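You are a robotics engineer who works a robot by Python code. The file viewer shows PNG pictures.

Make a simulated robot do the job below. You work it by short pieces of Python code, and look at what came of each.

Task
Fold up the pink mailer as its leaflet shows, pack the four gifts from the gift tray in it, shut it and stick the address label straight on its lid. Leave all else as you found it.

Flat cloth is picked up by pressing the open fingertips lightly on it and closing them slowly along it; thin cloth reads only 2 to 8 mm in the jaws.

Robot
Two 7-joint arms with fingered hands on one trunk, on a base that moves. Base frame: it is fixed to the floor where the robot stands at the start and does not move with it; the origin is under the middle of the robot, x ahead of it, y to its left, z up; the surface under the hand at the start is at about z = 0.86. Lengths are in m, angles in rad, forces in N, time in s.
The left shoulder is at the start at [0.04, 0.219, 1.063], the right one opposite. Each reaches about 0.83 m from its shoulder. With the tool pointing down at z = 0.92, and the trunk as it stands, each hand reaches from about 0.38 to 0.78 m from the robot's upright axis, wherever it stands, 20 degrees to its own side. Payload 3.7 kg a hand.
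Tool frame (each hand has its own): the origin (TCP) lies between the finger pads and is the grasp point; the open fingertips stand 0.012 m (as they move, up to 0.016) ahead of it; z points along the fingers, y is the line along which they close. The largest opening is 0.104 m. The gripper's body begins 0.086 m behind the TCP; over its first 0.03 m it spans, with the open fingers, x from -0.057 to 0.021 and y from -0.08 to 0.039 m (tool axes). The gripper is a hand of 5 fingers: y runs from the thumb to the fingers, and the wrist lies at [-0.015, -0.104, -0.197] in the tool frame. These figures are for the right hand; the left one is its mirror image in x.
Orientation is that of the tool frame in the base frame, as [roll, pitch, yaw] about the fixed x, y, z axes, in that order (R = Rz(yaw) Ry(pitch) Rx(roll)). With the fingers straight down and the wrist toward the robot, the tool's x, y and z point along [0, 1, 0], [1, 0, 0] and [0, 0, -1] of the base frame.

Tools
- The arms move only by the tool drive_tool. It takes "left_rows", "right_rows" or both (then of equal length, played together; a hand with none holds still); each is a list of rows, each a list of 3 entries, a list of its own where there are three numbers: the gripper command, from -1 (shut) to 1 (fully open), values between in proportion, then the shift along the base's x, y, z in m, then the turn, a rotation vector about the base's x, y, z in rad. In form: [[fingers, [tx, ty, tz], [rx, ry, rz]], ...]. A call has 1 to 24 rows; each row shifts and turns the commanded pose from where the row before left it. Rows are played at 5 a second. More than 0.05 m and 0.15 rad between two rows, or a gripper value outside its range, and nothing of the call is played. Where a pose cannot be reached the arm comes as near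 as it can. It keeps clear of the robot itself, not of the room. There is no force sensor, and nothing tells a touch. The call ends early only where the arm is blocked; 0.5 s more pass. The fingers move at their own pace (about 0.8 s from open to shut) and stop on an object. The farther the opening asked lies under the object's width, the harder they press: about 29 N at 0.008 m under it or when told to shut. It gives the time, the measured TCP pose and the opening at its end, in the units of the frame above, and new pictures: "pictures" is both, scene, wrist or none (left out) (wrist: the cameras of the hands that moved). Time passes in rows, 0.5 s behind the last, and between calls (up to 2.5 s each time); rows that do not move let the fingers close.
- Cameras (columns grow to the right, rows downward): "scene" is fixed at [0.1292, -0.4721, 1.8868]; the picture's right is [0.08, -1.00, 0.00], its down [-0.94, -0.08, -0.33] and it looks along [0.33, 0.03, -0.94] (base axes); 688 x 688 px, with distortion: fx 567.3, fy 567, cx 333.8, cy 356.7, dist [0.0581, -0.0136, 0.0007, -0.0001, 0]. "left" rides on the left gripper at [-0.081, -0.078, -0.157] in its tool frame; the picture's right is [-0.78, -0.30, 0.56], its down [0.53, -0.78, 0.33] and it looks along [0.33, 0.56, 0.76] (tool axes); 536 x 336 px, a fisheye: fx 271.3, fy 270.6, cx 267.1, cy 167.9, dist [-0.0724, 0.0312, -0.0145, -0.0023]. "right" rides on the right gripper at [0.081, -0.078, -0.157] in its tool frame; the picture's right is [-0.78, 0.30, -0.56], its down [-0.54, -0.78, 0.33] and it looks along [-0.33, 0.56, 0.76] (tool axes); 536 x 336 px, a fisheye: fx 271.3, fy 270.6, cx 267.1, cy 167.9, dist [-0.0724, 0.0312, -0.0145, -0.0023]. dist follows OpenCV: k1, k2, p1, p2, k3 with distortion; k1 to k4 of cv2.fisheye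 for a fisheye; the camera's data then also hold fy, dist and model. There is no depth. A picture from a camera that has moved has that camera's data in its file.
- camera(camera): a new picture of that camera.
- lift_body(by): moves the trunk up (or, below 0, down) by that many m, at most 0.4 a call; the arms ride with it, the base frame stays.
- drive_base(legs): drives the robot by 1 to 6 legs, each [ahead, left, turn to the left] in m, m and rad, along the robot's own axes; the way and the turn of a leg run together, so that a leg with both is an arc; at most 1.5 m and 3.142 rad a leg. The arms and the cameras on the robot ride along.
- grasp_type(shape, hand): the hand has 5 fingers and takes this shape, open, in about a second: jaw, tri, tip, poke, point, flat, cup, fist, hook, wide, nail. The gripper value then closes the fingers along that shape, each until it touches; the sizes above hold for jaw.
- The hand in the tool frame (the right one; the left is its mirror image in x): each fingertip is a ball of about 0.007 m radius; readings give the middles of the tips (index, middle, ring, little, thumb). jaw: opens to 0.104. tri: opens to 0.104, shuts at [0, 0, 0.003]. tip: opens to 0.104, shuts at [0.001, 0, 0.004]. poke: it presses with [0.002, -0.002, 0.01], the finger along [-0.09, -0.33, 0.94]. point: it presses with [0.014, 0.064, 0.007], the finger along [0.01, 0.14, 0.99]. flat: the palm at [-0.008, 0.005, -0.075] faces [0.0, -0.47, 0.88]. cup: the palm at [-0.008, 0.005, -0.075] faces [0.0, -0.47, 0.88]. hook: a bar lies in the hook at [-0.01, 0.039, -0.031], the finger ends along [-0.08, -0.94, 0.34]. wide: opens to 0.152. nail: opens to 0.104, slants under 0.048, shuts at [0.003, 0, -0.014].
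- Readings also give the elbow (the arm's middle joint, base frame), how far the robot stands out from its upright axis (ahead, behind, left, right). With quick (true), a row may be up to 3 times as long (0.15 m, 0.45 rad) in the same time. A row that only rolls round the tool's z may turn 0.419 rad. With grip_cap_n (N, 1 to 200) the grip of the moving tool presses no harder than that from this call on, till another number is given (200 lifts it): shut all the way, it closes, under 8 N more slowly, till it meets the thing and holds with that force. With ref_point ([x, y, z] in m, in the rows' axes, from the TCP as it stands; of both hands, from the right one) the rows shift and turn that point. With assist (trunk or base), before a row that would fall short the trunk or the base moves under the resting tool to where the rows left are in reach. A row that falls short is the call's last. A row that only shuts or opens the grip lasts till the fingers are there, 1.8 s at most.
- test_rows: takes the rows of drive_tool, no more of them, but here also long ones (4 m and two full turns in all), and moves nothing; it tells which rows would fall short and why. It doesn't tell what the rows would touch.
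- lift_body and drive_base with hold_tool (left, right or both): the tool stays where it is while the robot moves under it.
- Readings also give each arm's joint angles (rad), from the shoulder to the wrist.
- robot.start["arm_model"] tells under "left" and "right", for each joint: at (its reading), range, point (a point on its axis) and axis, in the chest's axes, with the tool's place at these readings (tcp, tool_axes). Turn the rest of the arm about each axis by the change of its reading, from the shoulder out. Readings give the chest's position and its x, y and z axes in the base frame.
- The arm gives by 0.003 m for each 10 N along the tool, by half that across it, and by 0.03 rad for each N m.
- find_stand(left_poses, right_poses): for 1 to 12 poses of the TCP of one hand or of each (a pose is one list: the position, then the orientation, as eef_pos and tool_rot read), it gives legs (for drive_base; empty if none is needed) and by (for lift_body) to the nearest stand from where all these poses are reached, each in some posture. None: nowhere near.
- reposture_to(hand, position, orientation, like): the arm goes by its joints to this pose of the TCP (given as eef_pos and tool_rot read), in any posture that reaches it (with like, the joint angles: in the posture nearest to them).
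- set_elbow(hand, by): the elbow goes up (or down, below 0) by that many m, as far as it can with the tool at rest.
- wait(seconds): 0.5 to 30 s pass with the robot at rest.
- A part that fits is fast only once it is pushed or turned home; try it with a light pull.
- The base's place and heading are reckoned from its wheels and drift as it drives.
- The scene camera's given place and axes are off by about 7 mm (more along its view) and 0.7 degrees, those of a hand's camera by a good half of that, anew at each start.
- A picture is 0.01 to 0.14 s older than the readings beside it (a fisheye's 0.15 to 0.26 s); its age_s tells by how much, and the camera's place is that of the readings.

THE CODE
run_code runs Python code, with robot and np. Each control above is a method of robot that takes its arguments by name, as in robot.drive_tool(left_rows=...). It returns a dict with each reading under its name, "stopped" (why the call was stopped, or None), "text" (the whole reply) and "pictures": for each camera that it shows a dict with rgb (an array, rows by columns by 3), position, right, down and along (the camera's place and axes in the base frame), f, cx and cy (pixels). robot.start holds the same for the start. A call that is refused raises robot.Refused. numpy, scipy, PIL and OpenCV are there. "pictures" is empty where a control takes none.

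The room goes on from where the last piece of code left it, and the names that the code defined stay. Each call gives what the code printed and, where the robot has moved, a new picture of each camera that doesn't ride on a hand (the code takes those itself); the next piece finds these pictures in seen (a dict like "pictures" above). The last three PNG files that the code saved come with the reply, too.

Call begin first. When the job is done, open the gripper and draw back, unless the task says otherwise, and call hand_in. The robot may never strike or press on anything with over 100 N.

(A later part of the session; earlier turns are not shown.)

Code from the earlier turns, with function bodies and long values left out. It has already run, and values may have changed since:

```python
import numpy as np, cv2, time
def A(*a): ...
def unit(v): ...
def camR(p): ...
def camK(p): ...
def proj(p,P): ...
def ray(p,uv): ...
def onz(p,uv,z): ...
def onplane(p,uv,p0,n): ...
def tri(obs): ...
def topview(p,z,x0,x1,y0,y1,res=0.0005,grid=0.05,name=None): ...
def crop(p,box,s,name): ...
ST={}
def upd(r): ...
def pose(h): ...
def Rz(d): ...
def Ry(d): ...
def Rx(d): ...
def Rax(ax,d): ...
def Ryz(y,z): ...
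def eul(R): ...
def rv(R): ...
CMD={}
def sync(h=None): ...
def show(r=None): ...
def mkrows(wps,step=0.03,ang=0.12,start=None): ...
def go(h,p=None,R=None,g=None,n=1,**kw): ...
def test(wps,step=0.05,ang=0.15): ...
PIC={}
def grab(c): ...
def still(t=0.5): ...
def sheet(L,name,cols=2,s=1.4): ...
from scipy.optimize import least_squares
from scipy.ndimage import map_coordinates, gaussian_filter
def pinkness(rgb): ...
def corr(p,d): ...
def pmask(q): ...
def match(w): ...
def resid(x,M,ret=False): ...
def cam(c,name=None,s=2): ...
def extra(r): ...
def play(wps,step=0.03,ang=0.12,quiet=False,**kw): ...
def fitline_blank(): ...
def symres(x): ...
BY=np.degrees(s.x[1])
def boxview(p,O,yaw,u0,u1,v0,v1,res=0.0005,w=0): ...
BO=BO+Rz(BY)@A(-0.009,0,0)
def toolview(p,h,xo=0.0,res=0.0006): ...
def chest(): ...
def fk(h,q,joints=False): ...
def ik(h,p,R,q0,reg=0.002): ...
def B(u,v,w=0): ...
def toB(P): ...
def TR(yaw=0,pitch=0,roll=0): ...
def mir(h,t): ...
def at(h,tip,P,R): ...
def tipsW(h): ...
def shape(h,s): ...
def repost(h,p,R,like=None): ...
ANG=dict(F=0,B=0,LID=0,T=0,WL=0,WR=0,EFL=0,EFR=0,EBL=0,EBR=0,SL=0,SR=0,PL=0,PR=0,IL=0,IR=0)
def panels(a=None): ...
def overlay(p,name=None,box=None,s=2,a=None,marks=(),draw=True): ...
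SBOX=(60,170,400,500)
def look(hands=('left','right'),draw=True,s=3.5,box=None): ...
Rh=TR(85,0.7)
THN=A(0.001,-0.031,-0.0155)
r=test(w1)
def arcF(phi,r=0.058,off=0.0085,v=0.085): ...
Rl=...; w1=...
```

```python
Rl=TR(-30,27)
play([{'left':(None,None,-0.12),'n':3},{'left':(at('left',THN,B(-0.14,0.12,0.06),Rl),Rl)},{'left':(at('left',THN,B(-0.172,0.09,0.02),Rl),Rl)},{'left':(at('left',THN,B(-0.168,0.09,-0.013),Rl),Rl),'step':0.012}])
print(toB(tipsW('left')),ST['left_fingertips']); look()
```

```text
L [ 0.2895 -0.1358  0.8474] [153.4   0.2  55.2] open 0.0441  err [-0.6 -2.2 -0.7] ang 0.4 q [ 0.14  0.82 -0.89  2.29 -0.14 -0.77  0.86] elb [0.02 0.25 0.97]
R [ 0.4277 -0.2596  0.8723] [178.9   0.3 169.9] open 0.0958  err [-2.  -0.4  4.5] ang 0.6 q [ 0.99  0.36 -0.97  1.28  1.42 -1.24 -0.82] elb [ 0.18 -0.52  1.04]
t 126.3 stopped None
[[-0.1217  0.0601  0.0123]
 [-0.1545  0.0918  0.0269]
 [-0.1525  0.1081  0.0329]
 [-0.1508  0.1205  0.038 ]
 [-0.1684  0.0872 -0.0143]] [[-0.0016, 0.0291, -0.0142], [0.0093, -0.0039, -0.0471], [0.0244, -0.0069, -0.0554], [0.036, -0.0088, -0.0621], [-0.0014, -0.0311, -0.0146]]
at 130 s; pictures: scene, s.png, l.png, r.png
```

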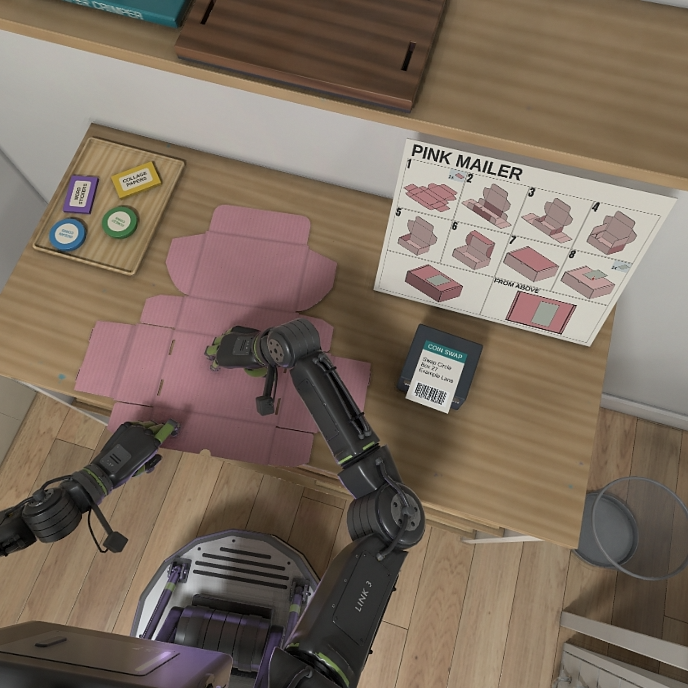

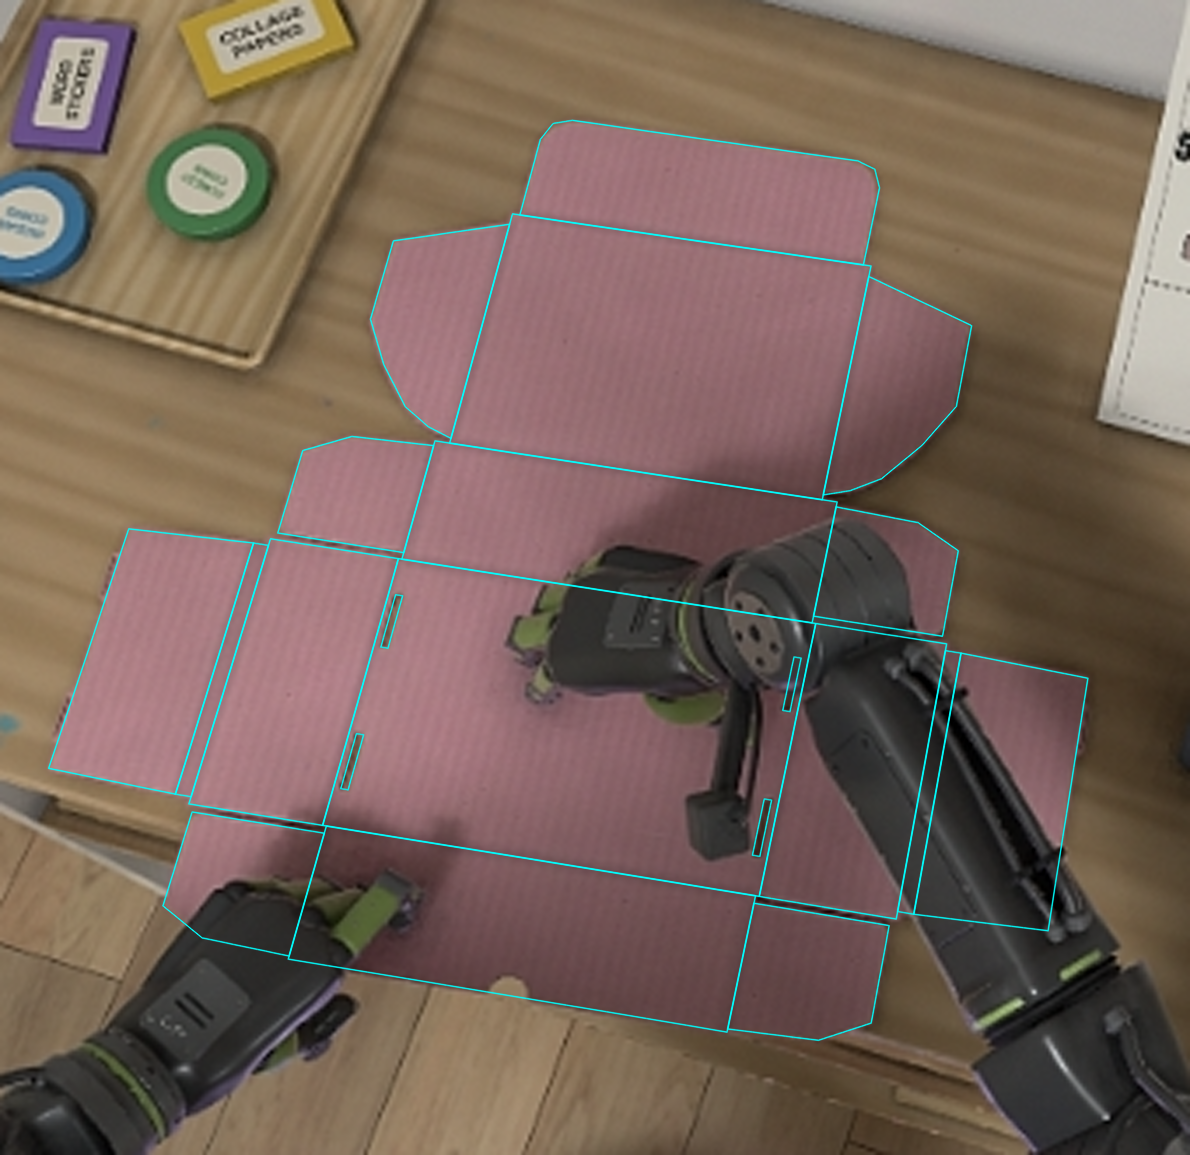

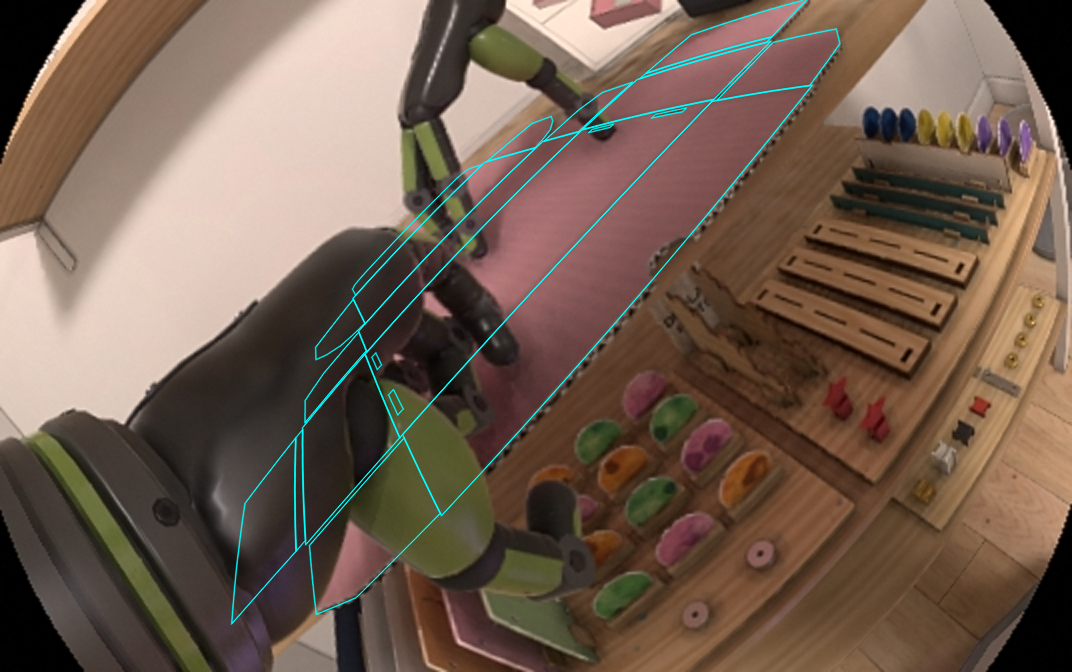

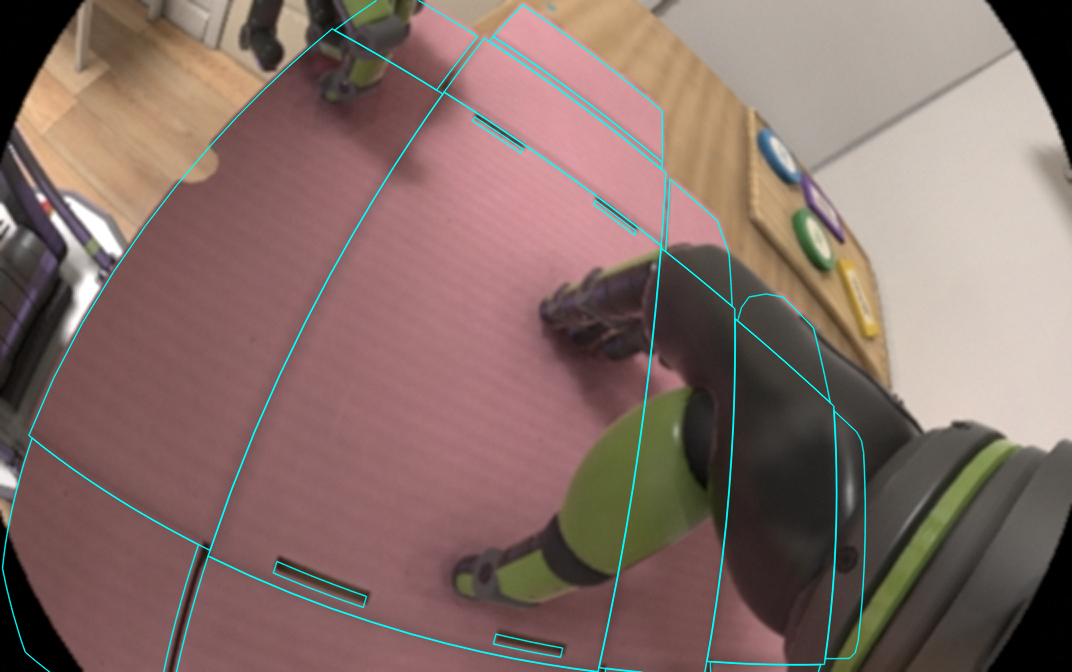

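```python
def arcF(phi,r=0.060,off=0.0105,v=0.088):
    a=np.radians(phi); return B(-0.077-r*np.cos(a)-off*np.sin(a),v,r*np.sin(a)-off*np.cos(a))
play([{'left':(at('left',THN,B(-0.137,0.088,-0.012),Rl),Rl),'step':0.01}]+[{'left':(at('left',THN,arcF(p),Rl),Rl)} for p in range(5,46,5)])
ANG['F']=45
print(toB(tipsW('left')),ST['left_fingertips']); look()
```

```text
L [ 0.3292 -0.1388  0.8944] [153.    0.2  55.5] open 0.0455  err [-1.8  0.2 -1.7] ang 0.3 q [ 0.35  0.81 -0.89  2.3   0.08 -0.87  0.8 ] elb [0.07 0.24 0.98]
R [ 0.4289 -0.2575  0.8774] [179.3   0.5 169.8] open 0.0959  err [-0.8  1.7  9.6] ang 0.7 q [ 1.    0.36 -0.98  1.28  1.41 -1.25 -0.81] elb [ 0.18 -0.52  1.04]
t 134.6 stopped None
[[-0.082   0.0606  0.0594]
 [-0.115   0.0921  0.0738]
 [-0.1131  0.1084  0.0797]
 [-0.1114  0.1209  0.0848]
 [-0.1284  0.089   0.0326]] [[-0.0016, 0.0291, -0.0142], [0.0093, -0.0039, -0.0471], [0.0244, -0.0069, -0.0554], [0.036, -0.0088, -0.0621], [0.0001, -0.0316, -0.015]]
at 138 s; pictures: scene, s.png, l.png, r.png
```

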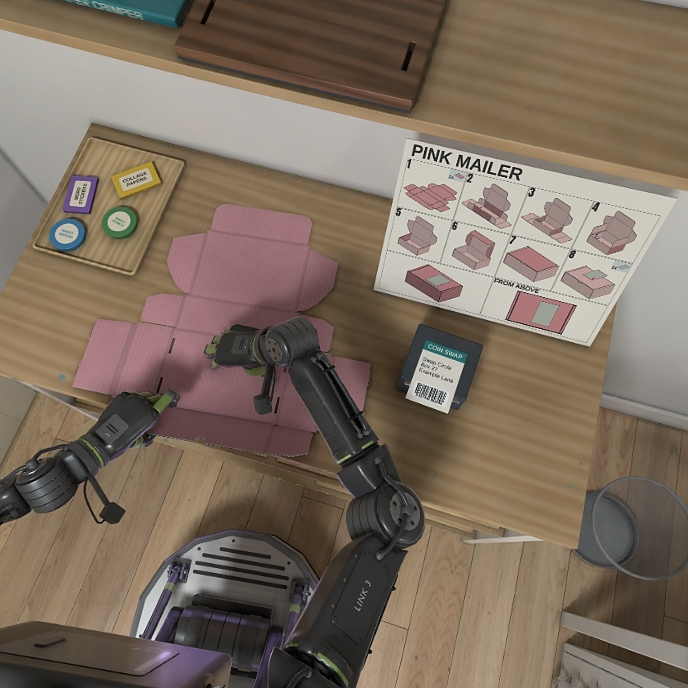

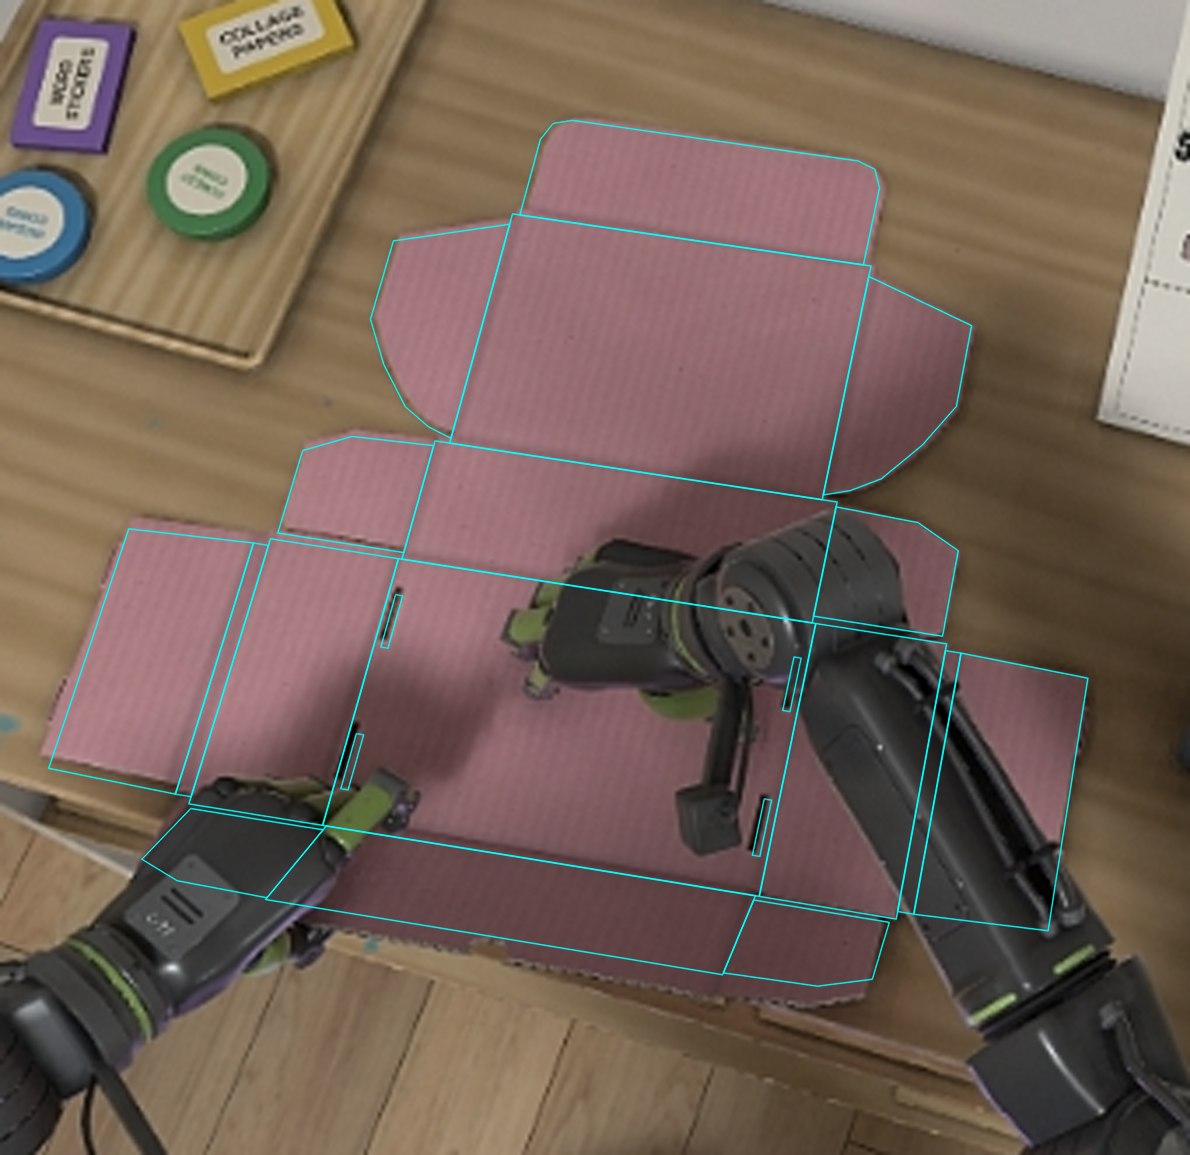

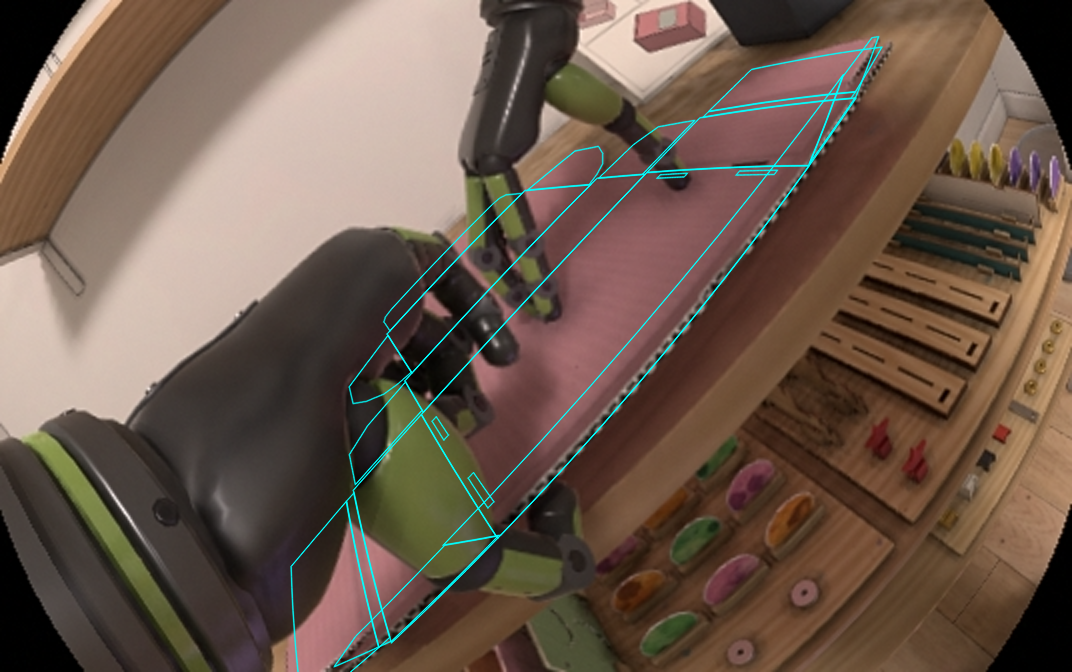

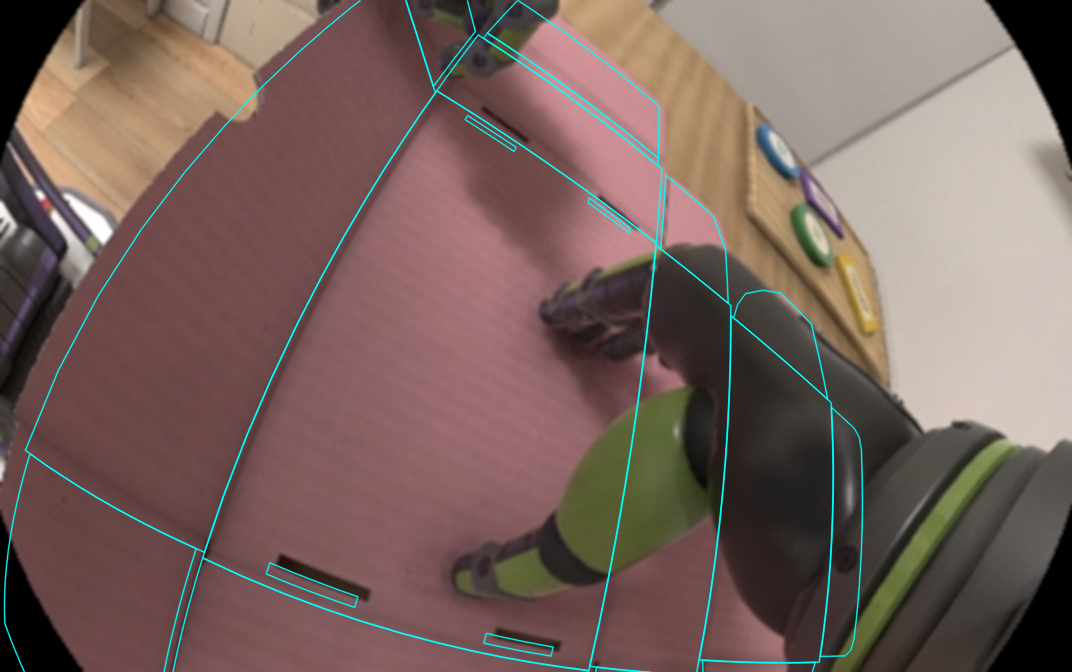

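```python
go('right',B(0.012,-0.04,0.005),quiet=True)
play([{'left':(at('left',THN,arcF(p,v=0.088-0.010*(p-45)/55),Rl),Rl)} for p in range(50,101,5)])
ANG['F']=100
print(toB(tipsW('left')),ST['left_fingertips']); look()
```

```text
L [ 0.3779 -0.1546  0.9233] [153.1   0.2  55.4] open 0.0445  err [-2.  -1.5  1.3] ang 0.3 q [ 0.54  0.74 -0.89  2.19  0.25 -0.91  0.72] elb [0.11 0.22 0.99]
R [ 0.4277 -0.2584  0.8741] [179.1   0.5 169.9] open 0.0943  err [-2.   0.8  8.3] ang 0.6 q [ 1.    0.36 -0.98  1.28  1.41 -1.24 -0.82] elb [ 0.18 -0.52  1.04]
t 143.5 stopped None
[[-0.0321  0.0489  0.0883]
 [-0.0651  0.0804  0.1027]
 [-0.0632  0.0967  0.1087]
 [-0.0615  0.1091  0.1138]
 [-0.0777  0.0759  0.0626]] [[-0.0016, 0.0291, -0.0142], [0.0093, -0.0039, -0.0471], [0.0244, -0.0069, -0.0554], [0.036, -0.0088, -0.0621], [-0.0007, -0.0298, -0.0152]]
at 147 s; pictures: scene, s.png, l.png, r.png
```

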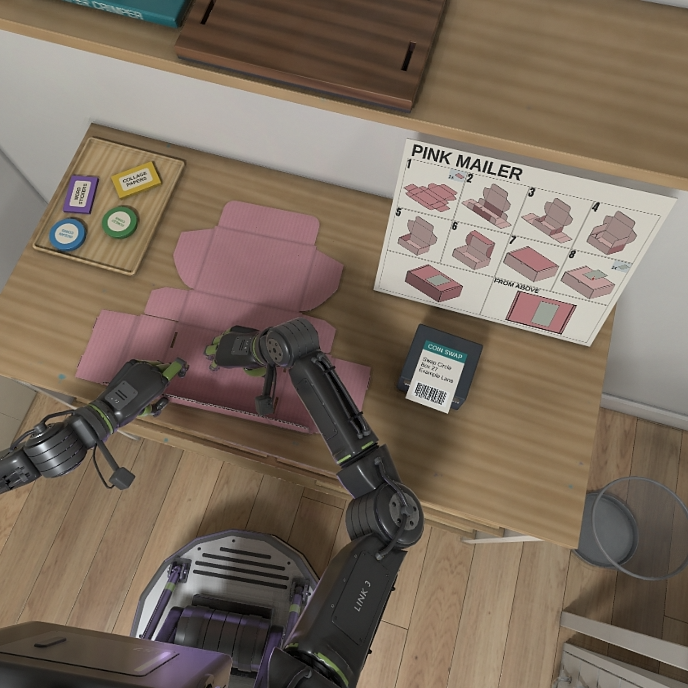

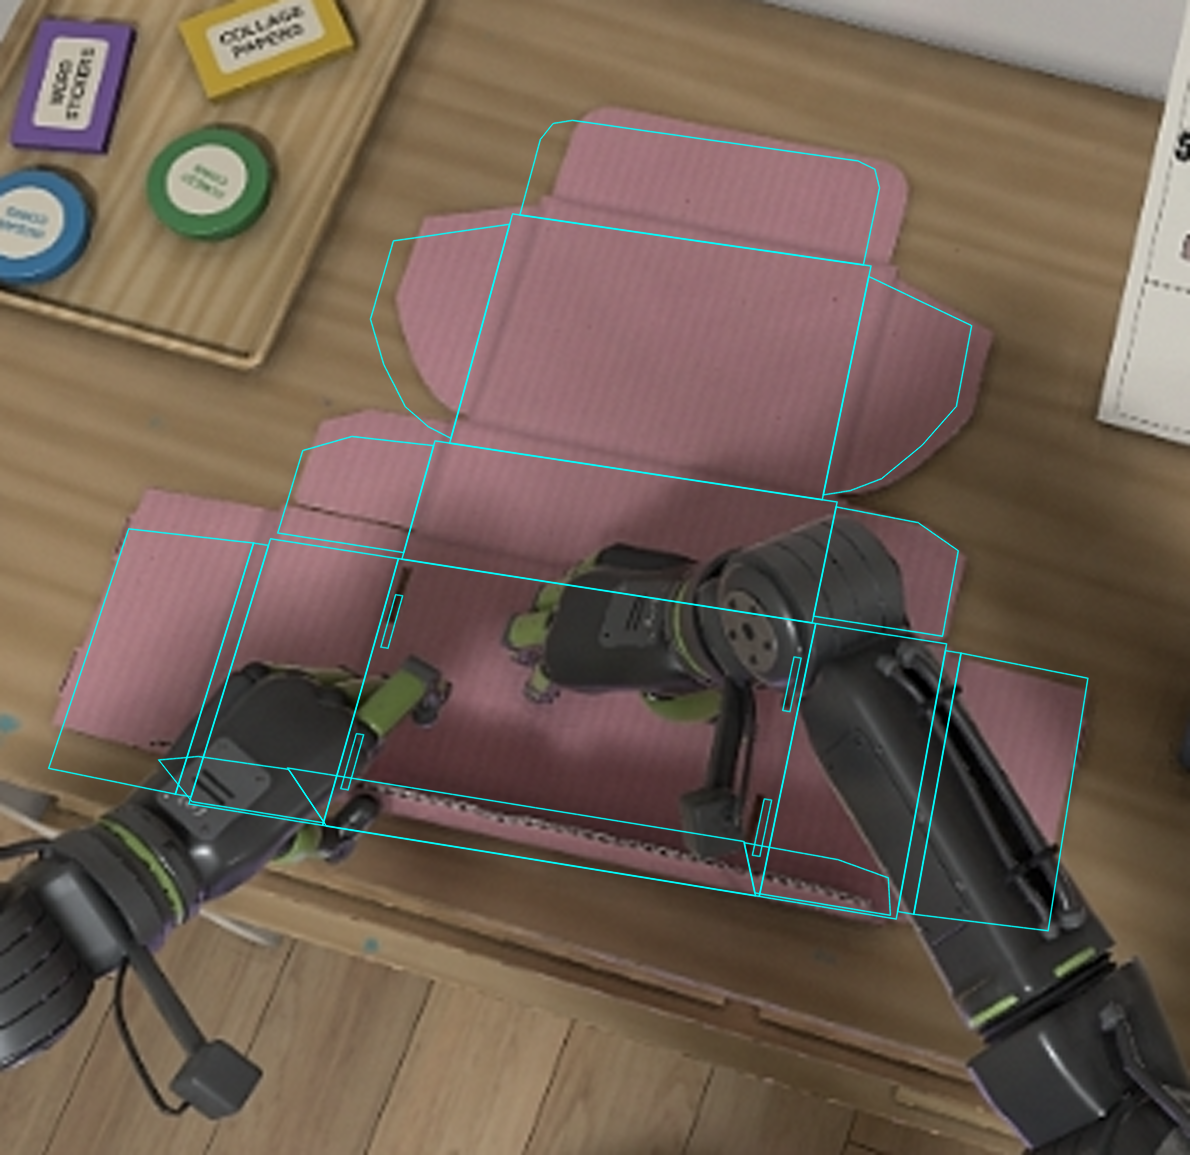

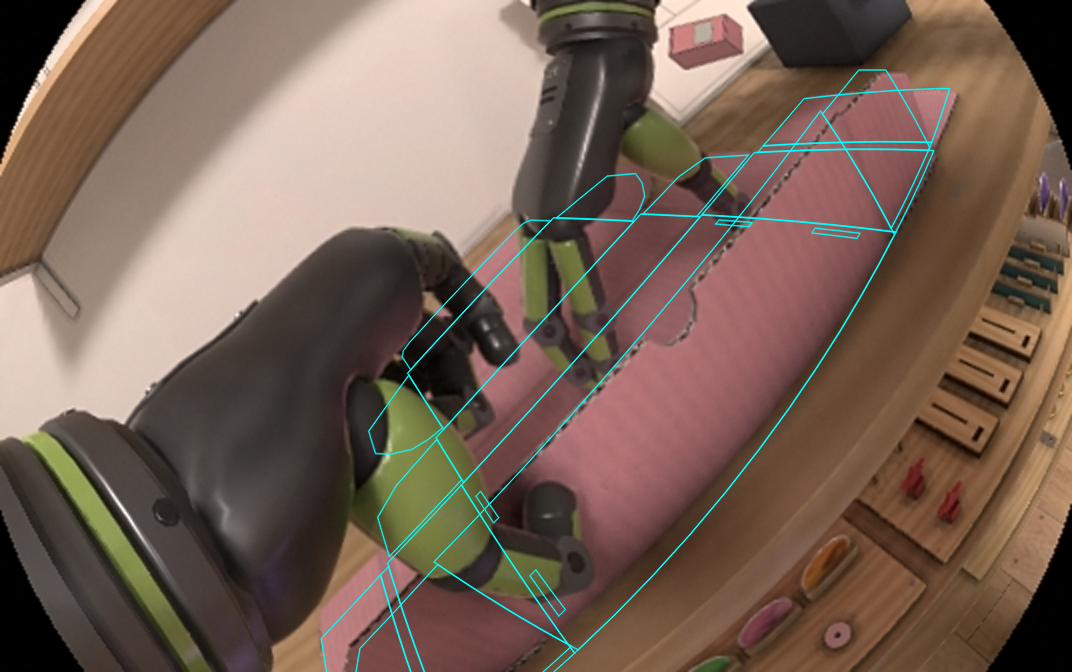

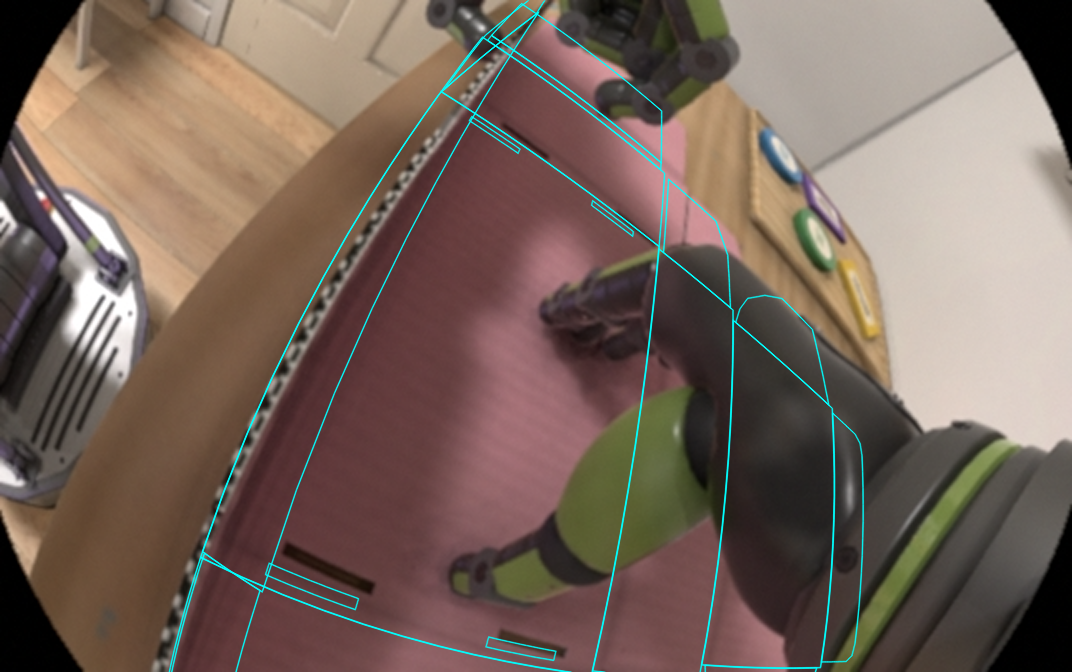

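```python
play([{'left':(at('left',THN,arcF(p,v=0.078,r=0.062),Rl),Rl)} for p in (90,80,70,60)]+[{'left':(at('left',THN,B(-0.135,0.085,0.075),Rl),Rl)}])
still(1.0)
look(draw=False)
```

```text
L [ 0.3223 -0.1402  0.9371] [153.2   0.2  55.4] open 0.0454  err [-0.3  1.1  1. ] ang 0.3 q [ 0.44  0.82 -0.87  2.4   0.17 -1.01  0.8 ] elb [0.09 0.24 0.99]
R [ 0.4283 -0.2563  0.8729] [178.9   0.3 170.2] open 0.0932  err [-1.4  2.9  7.1] ang 0.5 q [ 1.    0.36 -0.98  1.28  1.42 -1.24 -0.82] elb [ 0.18 -0.52  1.04]
t 150.6 stopped None
at 155 s; pictures: scene, s.png, l.png, r.png
```

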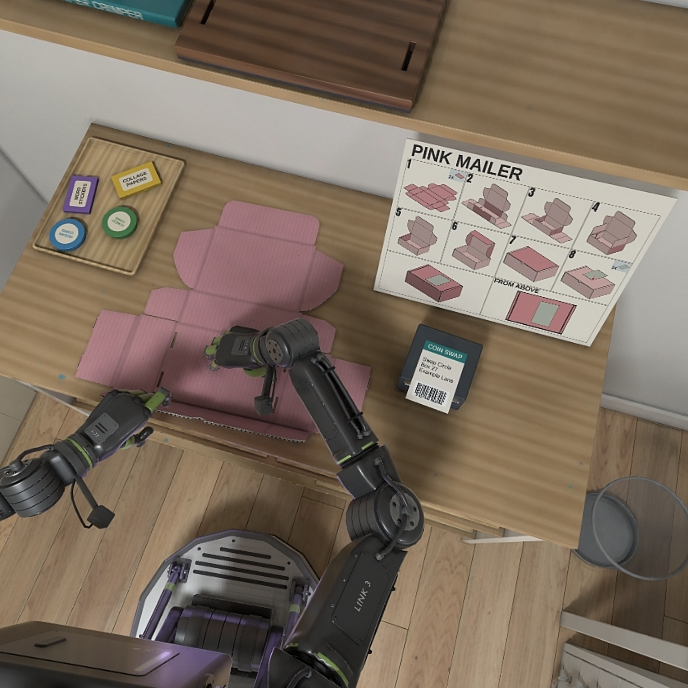

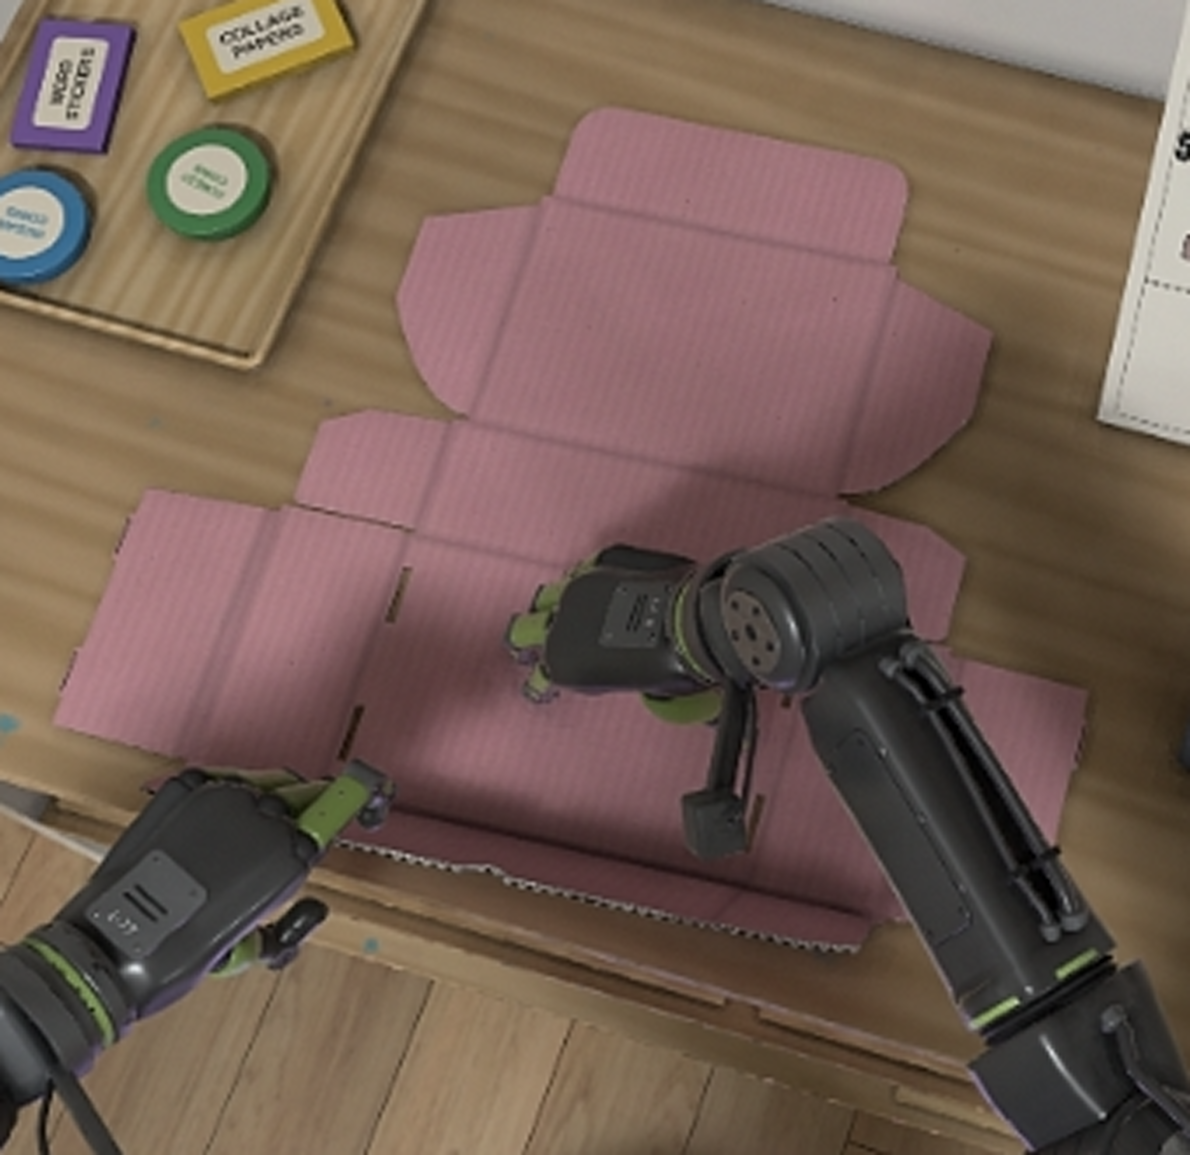

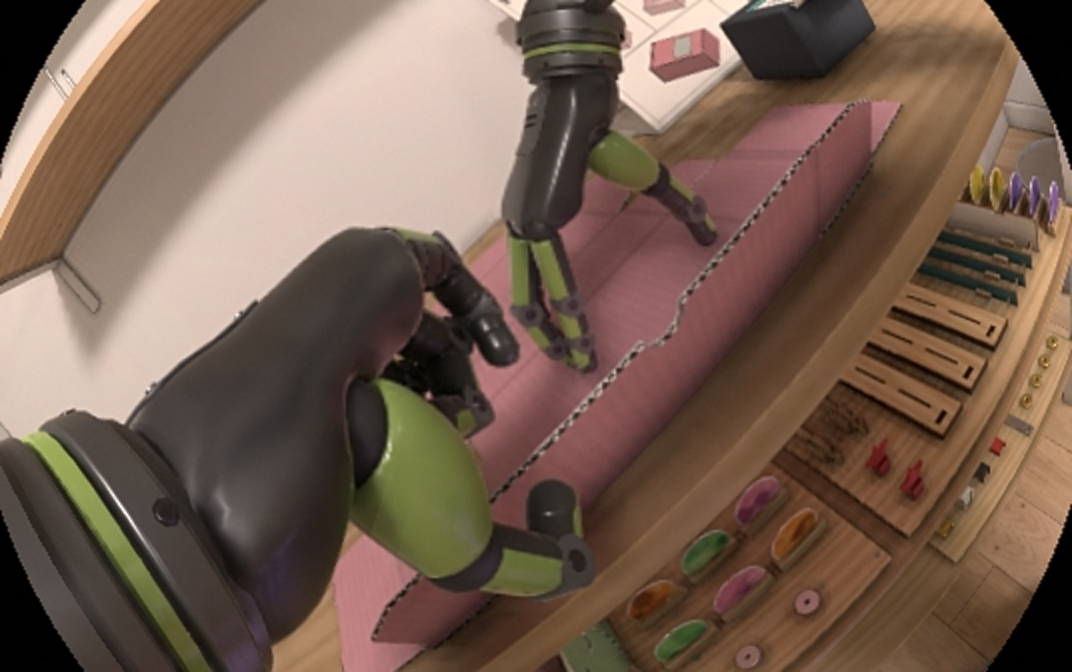

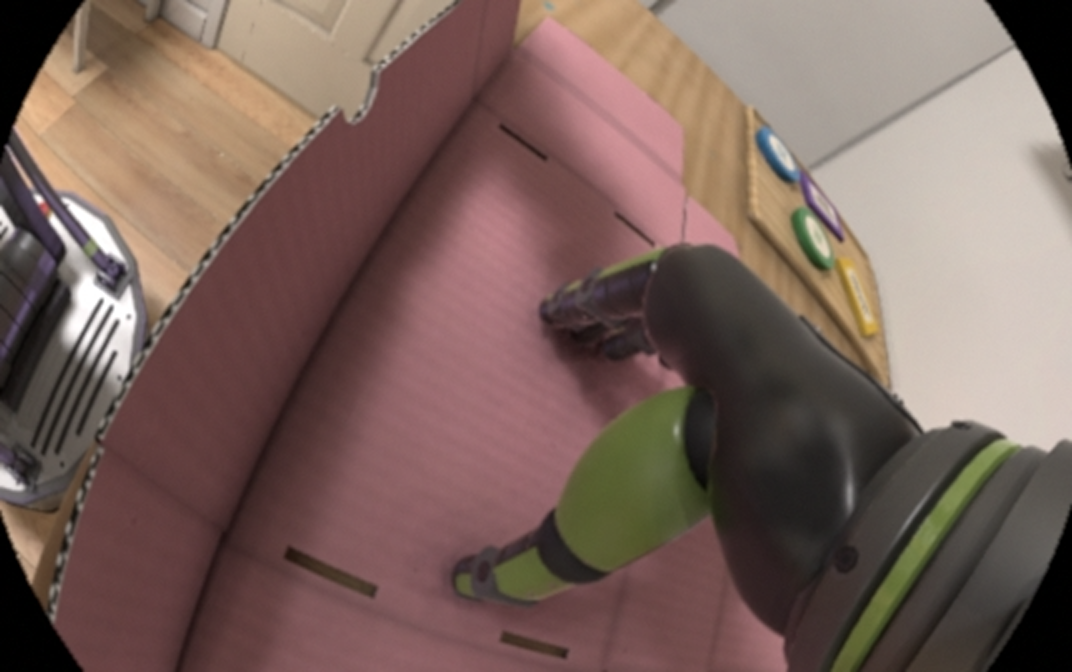

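```python
src=r'''
def panelT(a=None):
    g=dict(ANG); g.update(a or {}); o={}
    def H(T,p,ax,d):
        M=np.eye(4); M[:3,:3]=Rax(ax,d); M[:3,3]=A(*p)-M[:3,:3]@A(*p); return T@M
    I=np.eye(4); d=0.077; o['floor']=I
    o['F']=H(I,(-d,0,0),(0,1,0),g['F']); o['B']=H(I,(d,0,0),(0,-1,0),g['B'])
    o['LID']=H(o['B'],(.150,0,0),(0,-1,0),g['LID']); o['T']=H(o['LID'],(.300,0,0),(0,-1,0),g['T'])
    for s,n in((1,'L'),(-1,'R')):
        o['W'+n]=H(o['LID'],(0,s*.1075,0),(s,0,0),g['W'+n])
        o['EF'+n]=H(o['F'],(0,s*.116,0),(s,0,0),g['EF'+n]); o['EB'+n]=H(o['B'],(0,s*.116,0),(s,0,0),g['EB'+n])
        o['S'+n]=H(I,(0,s*.118,0),(s,0,0),g['S'+n]); o['P'+n]=H(o['S'+n],(0,s*.191,0),(s,0,0),g['P'+n]); o['I'+n]=H(o['P'+n],(0,s*.1996,0),(s,0,0),g['I'+n])
    return o
def PB(n,u,v,w=0,a=None):
    T=panelT(a)[n]; return T[:3,:3]@A(u,v,w)+T[:3,3]
def PW(n,u,v,w=0,a=None): return B(*PB(n,u,v,w,a))
def Sx(x,y,box=None,s=3.5):
    box=box or SBOX; return (PIC['scene'],A((x+0.5)/s-0.5+box[0],(y+0.5)/s-0.5+box[1]))
def Lx(x,y): return (PIC['left'],A((x+0.5)/2-0.5,(y+0.5)/2-0.5))
def Rx_(x,y): return (PIC['right'],A((x+0.5)/2-0.5,(y+0.5)/2-0.5))
def fit(obs,free=(),pose_=True):
    """obs: ((pic,uv),panel,(u,v)) or with (u,v,u2,v2): on that edge"""
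    global BO,BY
    free=list(free); x0=np.r_[BO[0],BO[1],BY,[ANG[k] for k in free]]
    def f(x):
        T=panelT(dict(zip(free,x[3:]))); O=A(x[0],x[1],BO[2]); Rb=Rz(x[2]); r=[]
        for (p,uv),n,c in obs:
            W=lambda u,v:O+Rb@(T[n][:3,:3]@A(u,v,0)+T[n][:3,3]); d=ray(p,uv)[0]
            if len(c)==2:
                e=W(*c)-p['position']; r+=list((e-d*(e@d))*1000)
            else:
                a,b=W(*c[:2]),W(*c[2:]); nn=unit(np.cross(b-a,d)); r+=[(a-p['position'])@nn*1000,0,0]
        return np.r_[r,(x[:2]-x0[:2])*(10 if pose_ else 1e5),(x[2]-x0[2])*(0.02 if pose_ else 1e3),(x[3:]-x0[3:])*0.005]
    s=least_squares(f,x0,loss='soft_l1',x_scale=np.r_[0.01,0.01,1,np.full(len(free),3.)])
    BO=A(s.x[0],s.x[1],BO[2]); BY=s.x[2]; ANG.update({k:round(float(v),1) for k,v in zip(free,s.x[3:])})
    print('BO',BO,'BY %.2f'%BY,{k:ANG[k] for k in free},'res',np.round(np.linalg.norm(s.fun[:3*len(obs)].reshape(-1,3),axis=1),1))
def autofit(pics,free=(),pose_=True,ws=(14,9,6,4,3),use=None):
    global BO,BY
    free=list(free)
    for p in pics:
        if 'pk' not in p:
            a,b=pinkness(p['rgb']); p['pk']=gaussian_filter(a,0.6); p['pr']=gaussian_filter(b,0.7)
    for w in ws:
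        Pn=panels(); flat=panels({k:0 for k in ANG}); S=[]
        for p in pics:
            h,wd=p['pk'].shape; m=np.zeros((h*2,wd*2),np.uint8); loops={}
            for n,P in Pn.items():
                if n.startswith('slot'): continue
                Q=np.vstack([P,P[:1]]); F=np.vstack([flat[n],flat[n][:1]]); L=[];LF=[]
                for i in range(len(P)):
                    k=max(2,int(np.linalg.norm(Q[i+1]-Q[i])/0.005)); t=((np.arange(k)+0.5)/k)[:,None]
                    L.append(Q[i]*(1-t)+Q[i+1]*t); LF.append(F[i]*(1-t)+F[i+1]*t)
                allp=np.vstack([np.vstack([Q[i:i+1],L[i]]) for i in range(len(P))])
                uv=proj(p,BO+allp@Rz(BY).T)
                if uv.min()<-5000: continue
                cv2.fillPoly(m,[np.round(uv*2*8).astype(np.int32)],1,cv2.LINE_8,3); loops[n]=(L,LF,Q)
            for n,(L,LF,Q) in loops.items():
                if use and n not in use: continue
                for i in range(len(L)):
                    W=BO+L[i]@Rz(BY).T; uv=proj(p,W); t=proj(p,W+Rz(BY)@unit(Q[i+1]-Q[i])*0.001)-uv; t/=np.maximum(np.linalg.norm(t,axis=1),1e-9)[:,None]
                    for j in range(len(uv)):
                        if not(w+4<uv[j,0]<wd-w-4 and w+4<uv[j,1]<h-w-4): continue
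                        nn=A(t[j,1],-t[j,0]); g=lambda s:m[int(round((uv[j,1]+s*nn[1])*2)),int(round((uv[j,0]+s*nn[0])*2))]
                        if g(1.5) and not g(-1.5): nn=-nn
                        if not g(-1.5) or g(1.5) or g(3.5): continue
                        ts=np.arange(-w-1,w+1.01,0.5); c=(uv[j]+ts[:,None]*nn).T[::-1]
                        pk=map_coordinates(p['pk'],c,order=1); pr=map_coordinates(p['pr'],c,order=1)
                        if not(pk[:2].mean()>-0.025 and pr[:2].mean()>0.085 and pk[-2:].mean()<-0.05 and 0.04<pr[-2:].mean()<0.16): continue
                        th=(pk[:2].mean()+pk[-2:].mean())/2; k=np.where((pk[:-1]>=th)&(pk[1:]<th))[0]
                        if len(k)!=1: continue
                        k=k[0]; s=ts[k]+0.5*(pk[k]-th)/(pk[k]-pk[k+1]); S.append((p,n,LF[i][j],uv[j]+s*nn,nn))
        groups={}
        for p,n,f_,uv,nn in S: groups.setdefault((id(p),n),[p,n,[],[],[]]); g=groups[(id(p),n)]; g[2].append(f_); g[3].append(uv); g[4].append(nn)
        x0=np.r_[BO[0],BO[1],BY,[ANG[k] for k in free]]
        def f(x):
            T=panelT(dict(zip(free,x[3:]))); O=A(x[0],x[1],BO[2]); Rb=Rz(x[2]); r=[]
            for p,n,F,UV,NN in groups.values():
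                W=O+(np.array(F)@T[n][:3,:3].T+T[n][:3,3])@Rb.T; r.append(((proj(p,W)-np.array(UV))*np.array(NN)).sum(1))
            return np.r_[np.concatenate(r),(x[:2]-x0[:2])*(100 if pose_ else 1e6),(x[2]-x0[2])*(0.2 if pose_ else 1e3),(x[3:]-x0[3:])*0.1]
        s=least_squares(f,x0,loss='cauchy',f_scale=max(0.7,w/5),x_scale=np.r_[0.01,0.01,1,np.full(len(free),3.)],max_nfev=25)
        BO=A(s.x[0],s.x[1],BO[2]); BY=s.x[2]; ANG.update({k:round(float(v),1) for k,v in zip(free,s.x[3:])})
    print('BO',BO,'BY %.2f'%BY,{k:ANG[k] for k in free},'n',len(S),'med %.2f'%np.median(np.abs(s.fun[:len(S)])))
def redraw(cams=('scene','left','right'),marks=()):
    for c in cams:
        if c=='scene': overlay(PIC[c],'s.png',SBOX,3.5,marks=marks)
        else: overlay(PIC[c],c[0]+'.png',None,2,marks=marks)
'''
open('/workdir/lib5.py','w').write(src); exec(src)
ANG['F']=57
autofit([PIC['scene']],use=[k for k in panelT() if k not in('F','EFL','EFR')])
fit([(Sx(600,895),'F',(-.1486,-.1,-.1486,.1)),(Sx(380,853),'F',(-.1486,-.1,-.1486,.1)),(Lx(560,430),'F',(-.1486,-.1,-.1486,.1)),(Rx_(230,240),'F',(-.1486,-.1,-.1486,.1))],['F'],False)
redraw(('scene','right'))
```

```text
BO [ 0.43   -0.2165  0.8608] BY -8.21 {} n 286 med 0.29
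BO [ 0.43   -0.2165  0.8608] BY -8.21 {'F': 64.1} res [1.5 2.1 0.5 0.7]
at 155 s; pictures: s.png, r.png
```

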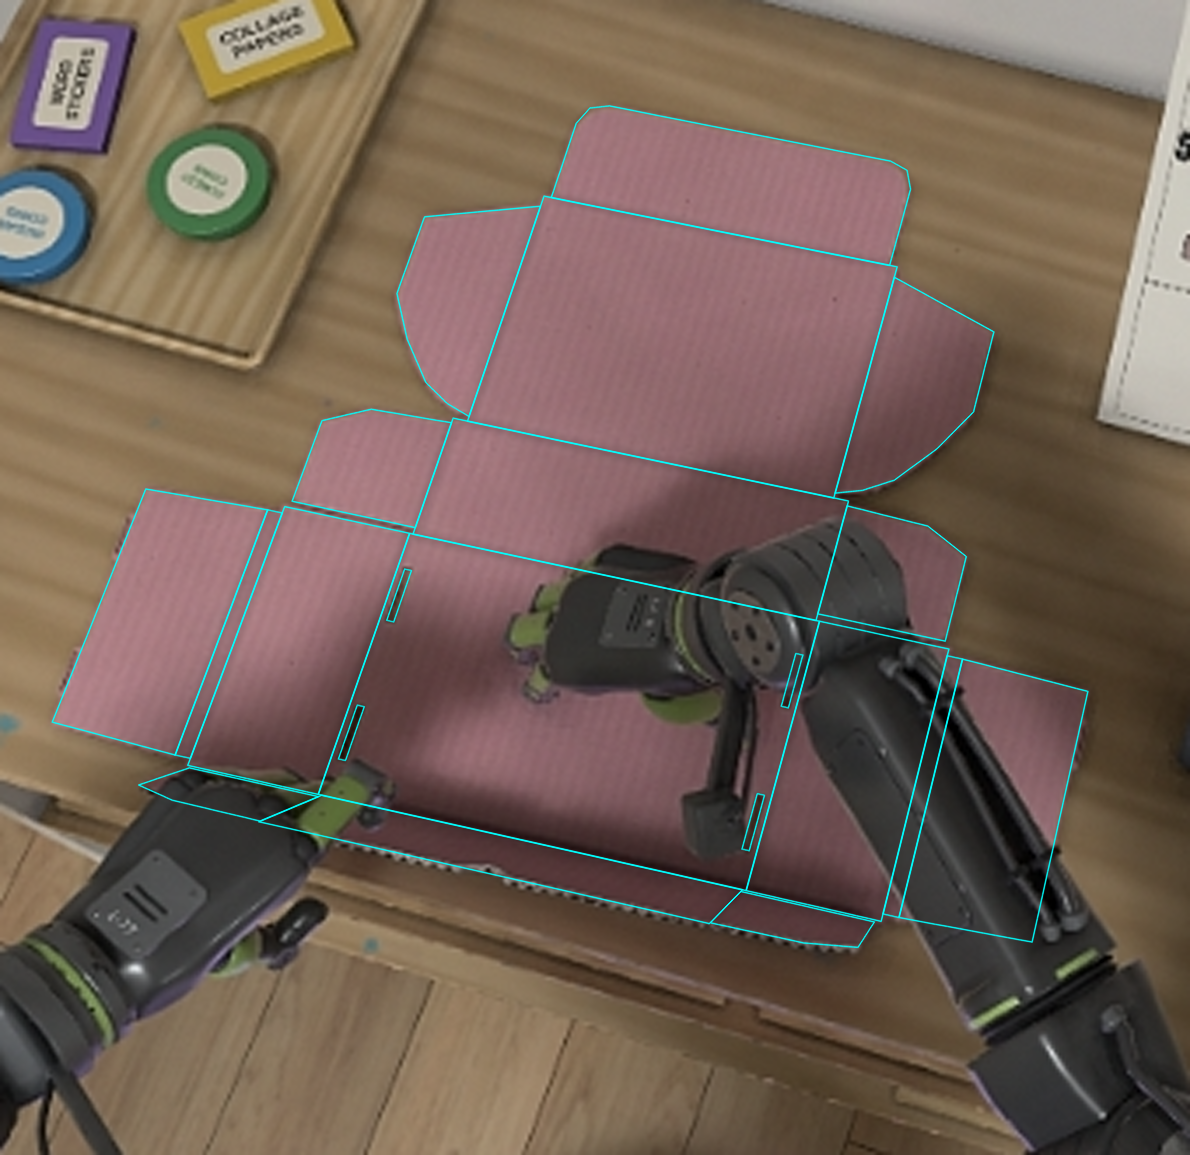

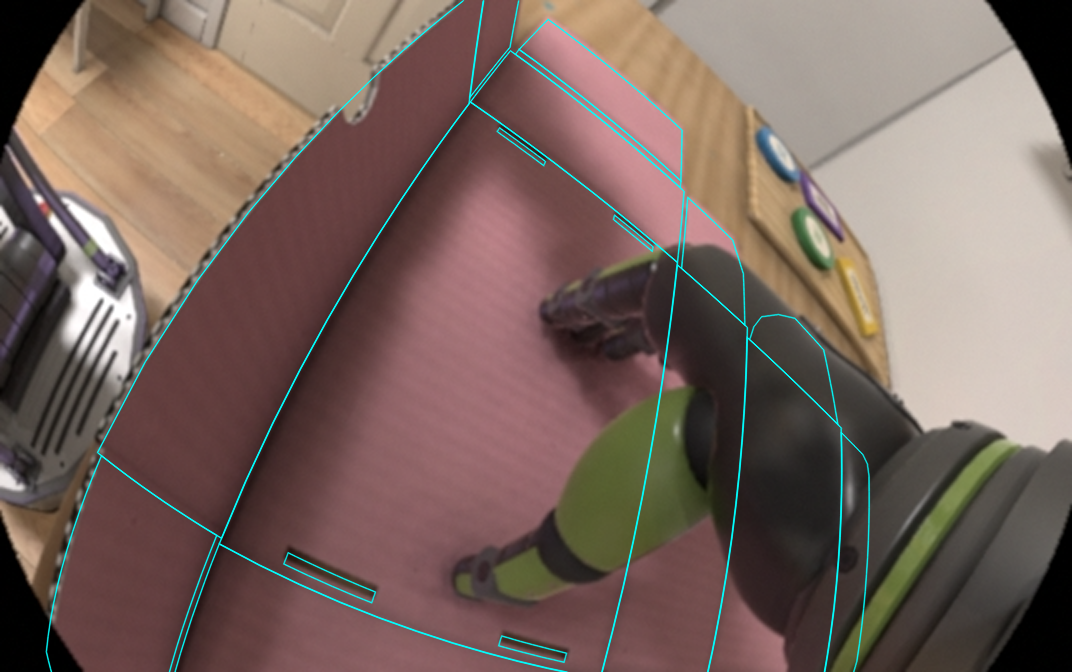

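```python
p,R=pose('right')
go('right',CMD['right'][0]+A(0,0,0.04),quiet=True)
shape('right','tip'); print(ST['right_fingertips'])
for yaw,roll in((90,25),(85,22),(80,20)):
    Rh=TR(yaw,0,roll); test([{'right':(B(-0.04,-0.03,0.04),Rh)},{'right':(B(-0.058,-0.03,0.008),Rh)}]); print(ik('right',B(-0.058,-0.03,0.008),Rh,ST['right_joint angles']))
```

```text
[[0.001, 0.0586, 0.0028], [-0.0085, -0.0041, -0.046], [-0.0263, -0.007, -0.0494], [-0.037, -0.0092, -0.0545], [0.0002, -0.0599, 0.002]]
every row is in reach
right fingertips at the last pose, as now bent (base frame): [[0.373, -0.18, 0.868], [0.394, -0.245, 0.908], [0.41, -0.251, 0.907], [0.422, -0.255, 0.908], [0.357, -0.297, 0.867]]
(array([ 0.9978,  0.249 , -0.9514,  1.0566,  1.6222, -1.5141, -0.7502]), np.float64(1.0459982820996678e-06), np.float64(3.1810145352381997e-06), array([ 0.188 , -0.4885,  1.0336]))
every row is in reach
right fingertips at the last pose, as now bent (base frame): [[0.378, -0.181, 0.868], [0.391, -0.247, 0.91], [0.407, -0.255, 0.911], [0.42, -0.259, 0.913], [0.352, -0.296, 0.867]]
(array([ 0.9629,  0.3126, -0.9541,  1.1962,  1.5821, -1.4204, -0.6443]), np.float64(2.7485973666280864e-07), np.float64(1.3120551317888692e-06), array([ 0.177 , -0.5074,  1.027 ]))
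every row is in reach
right fingertips at the last pose, as now bent (base frame): [[0.383, -0.182, 0.868], [0.389, -0.249, 0.91], [0.404, -0.258, 0.912], [0.416, -0.263, 0.915], [0.347, -0.294, 0.867]]
(array([ 0.9338,  0.3599, -0.9542,  1.302 ,  1.5328, -1.3446, -0.5389]), np.float64(2.9717434338249735e-07), np.float64(7.954724700077083e-07), array([ 0.1676, -0.5211,  1.0221]))
at 161 s; pictures: scene
```

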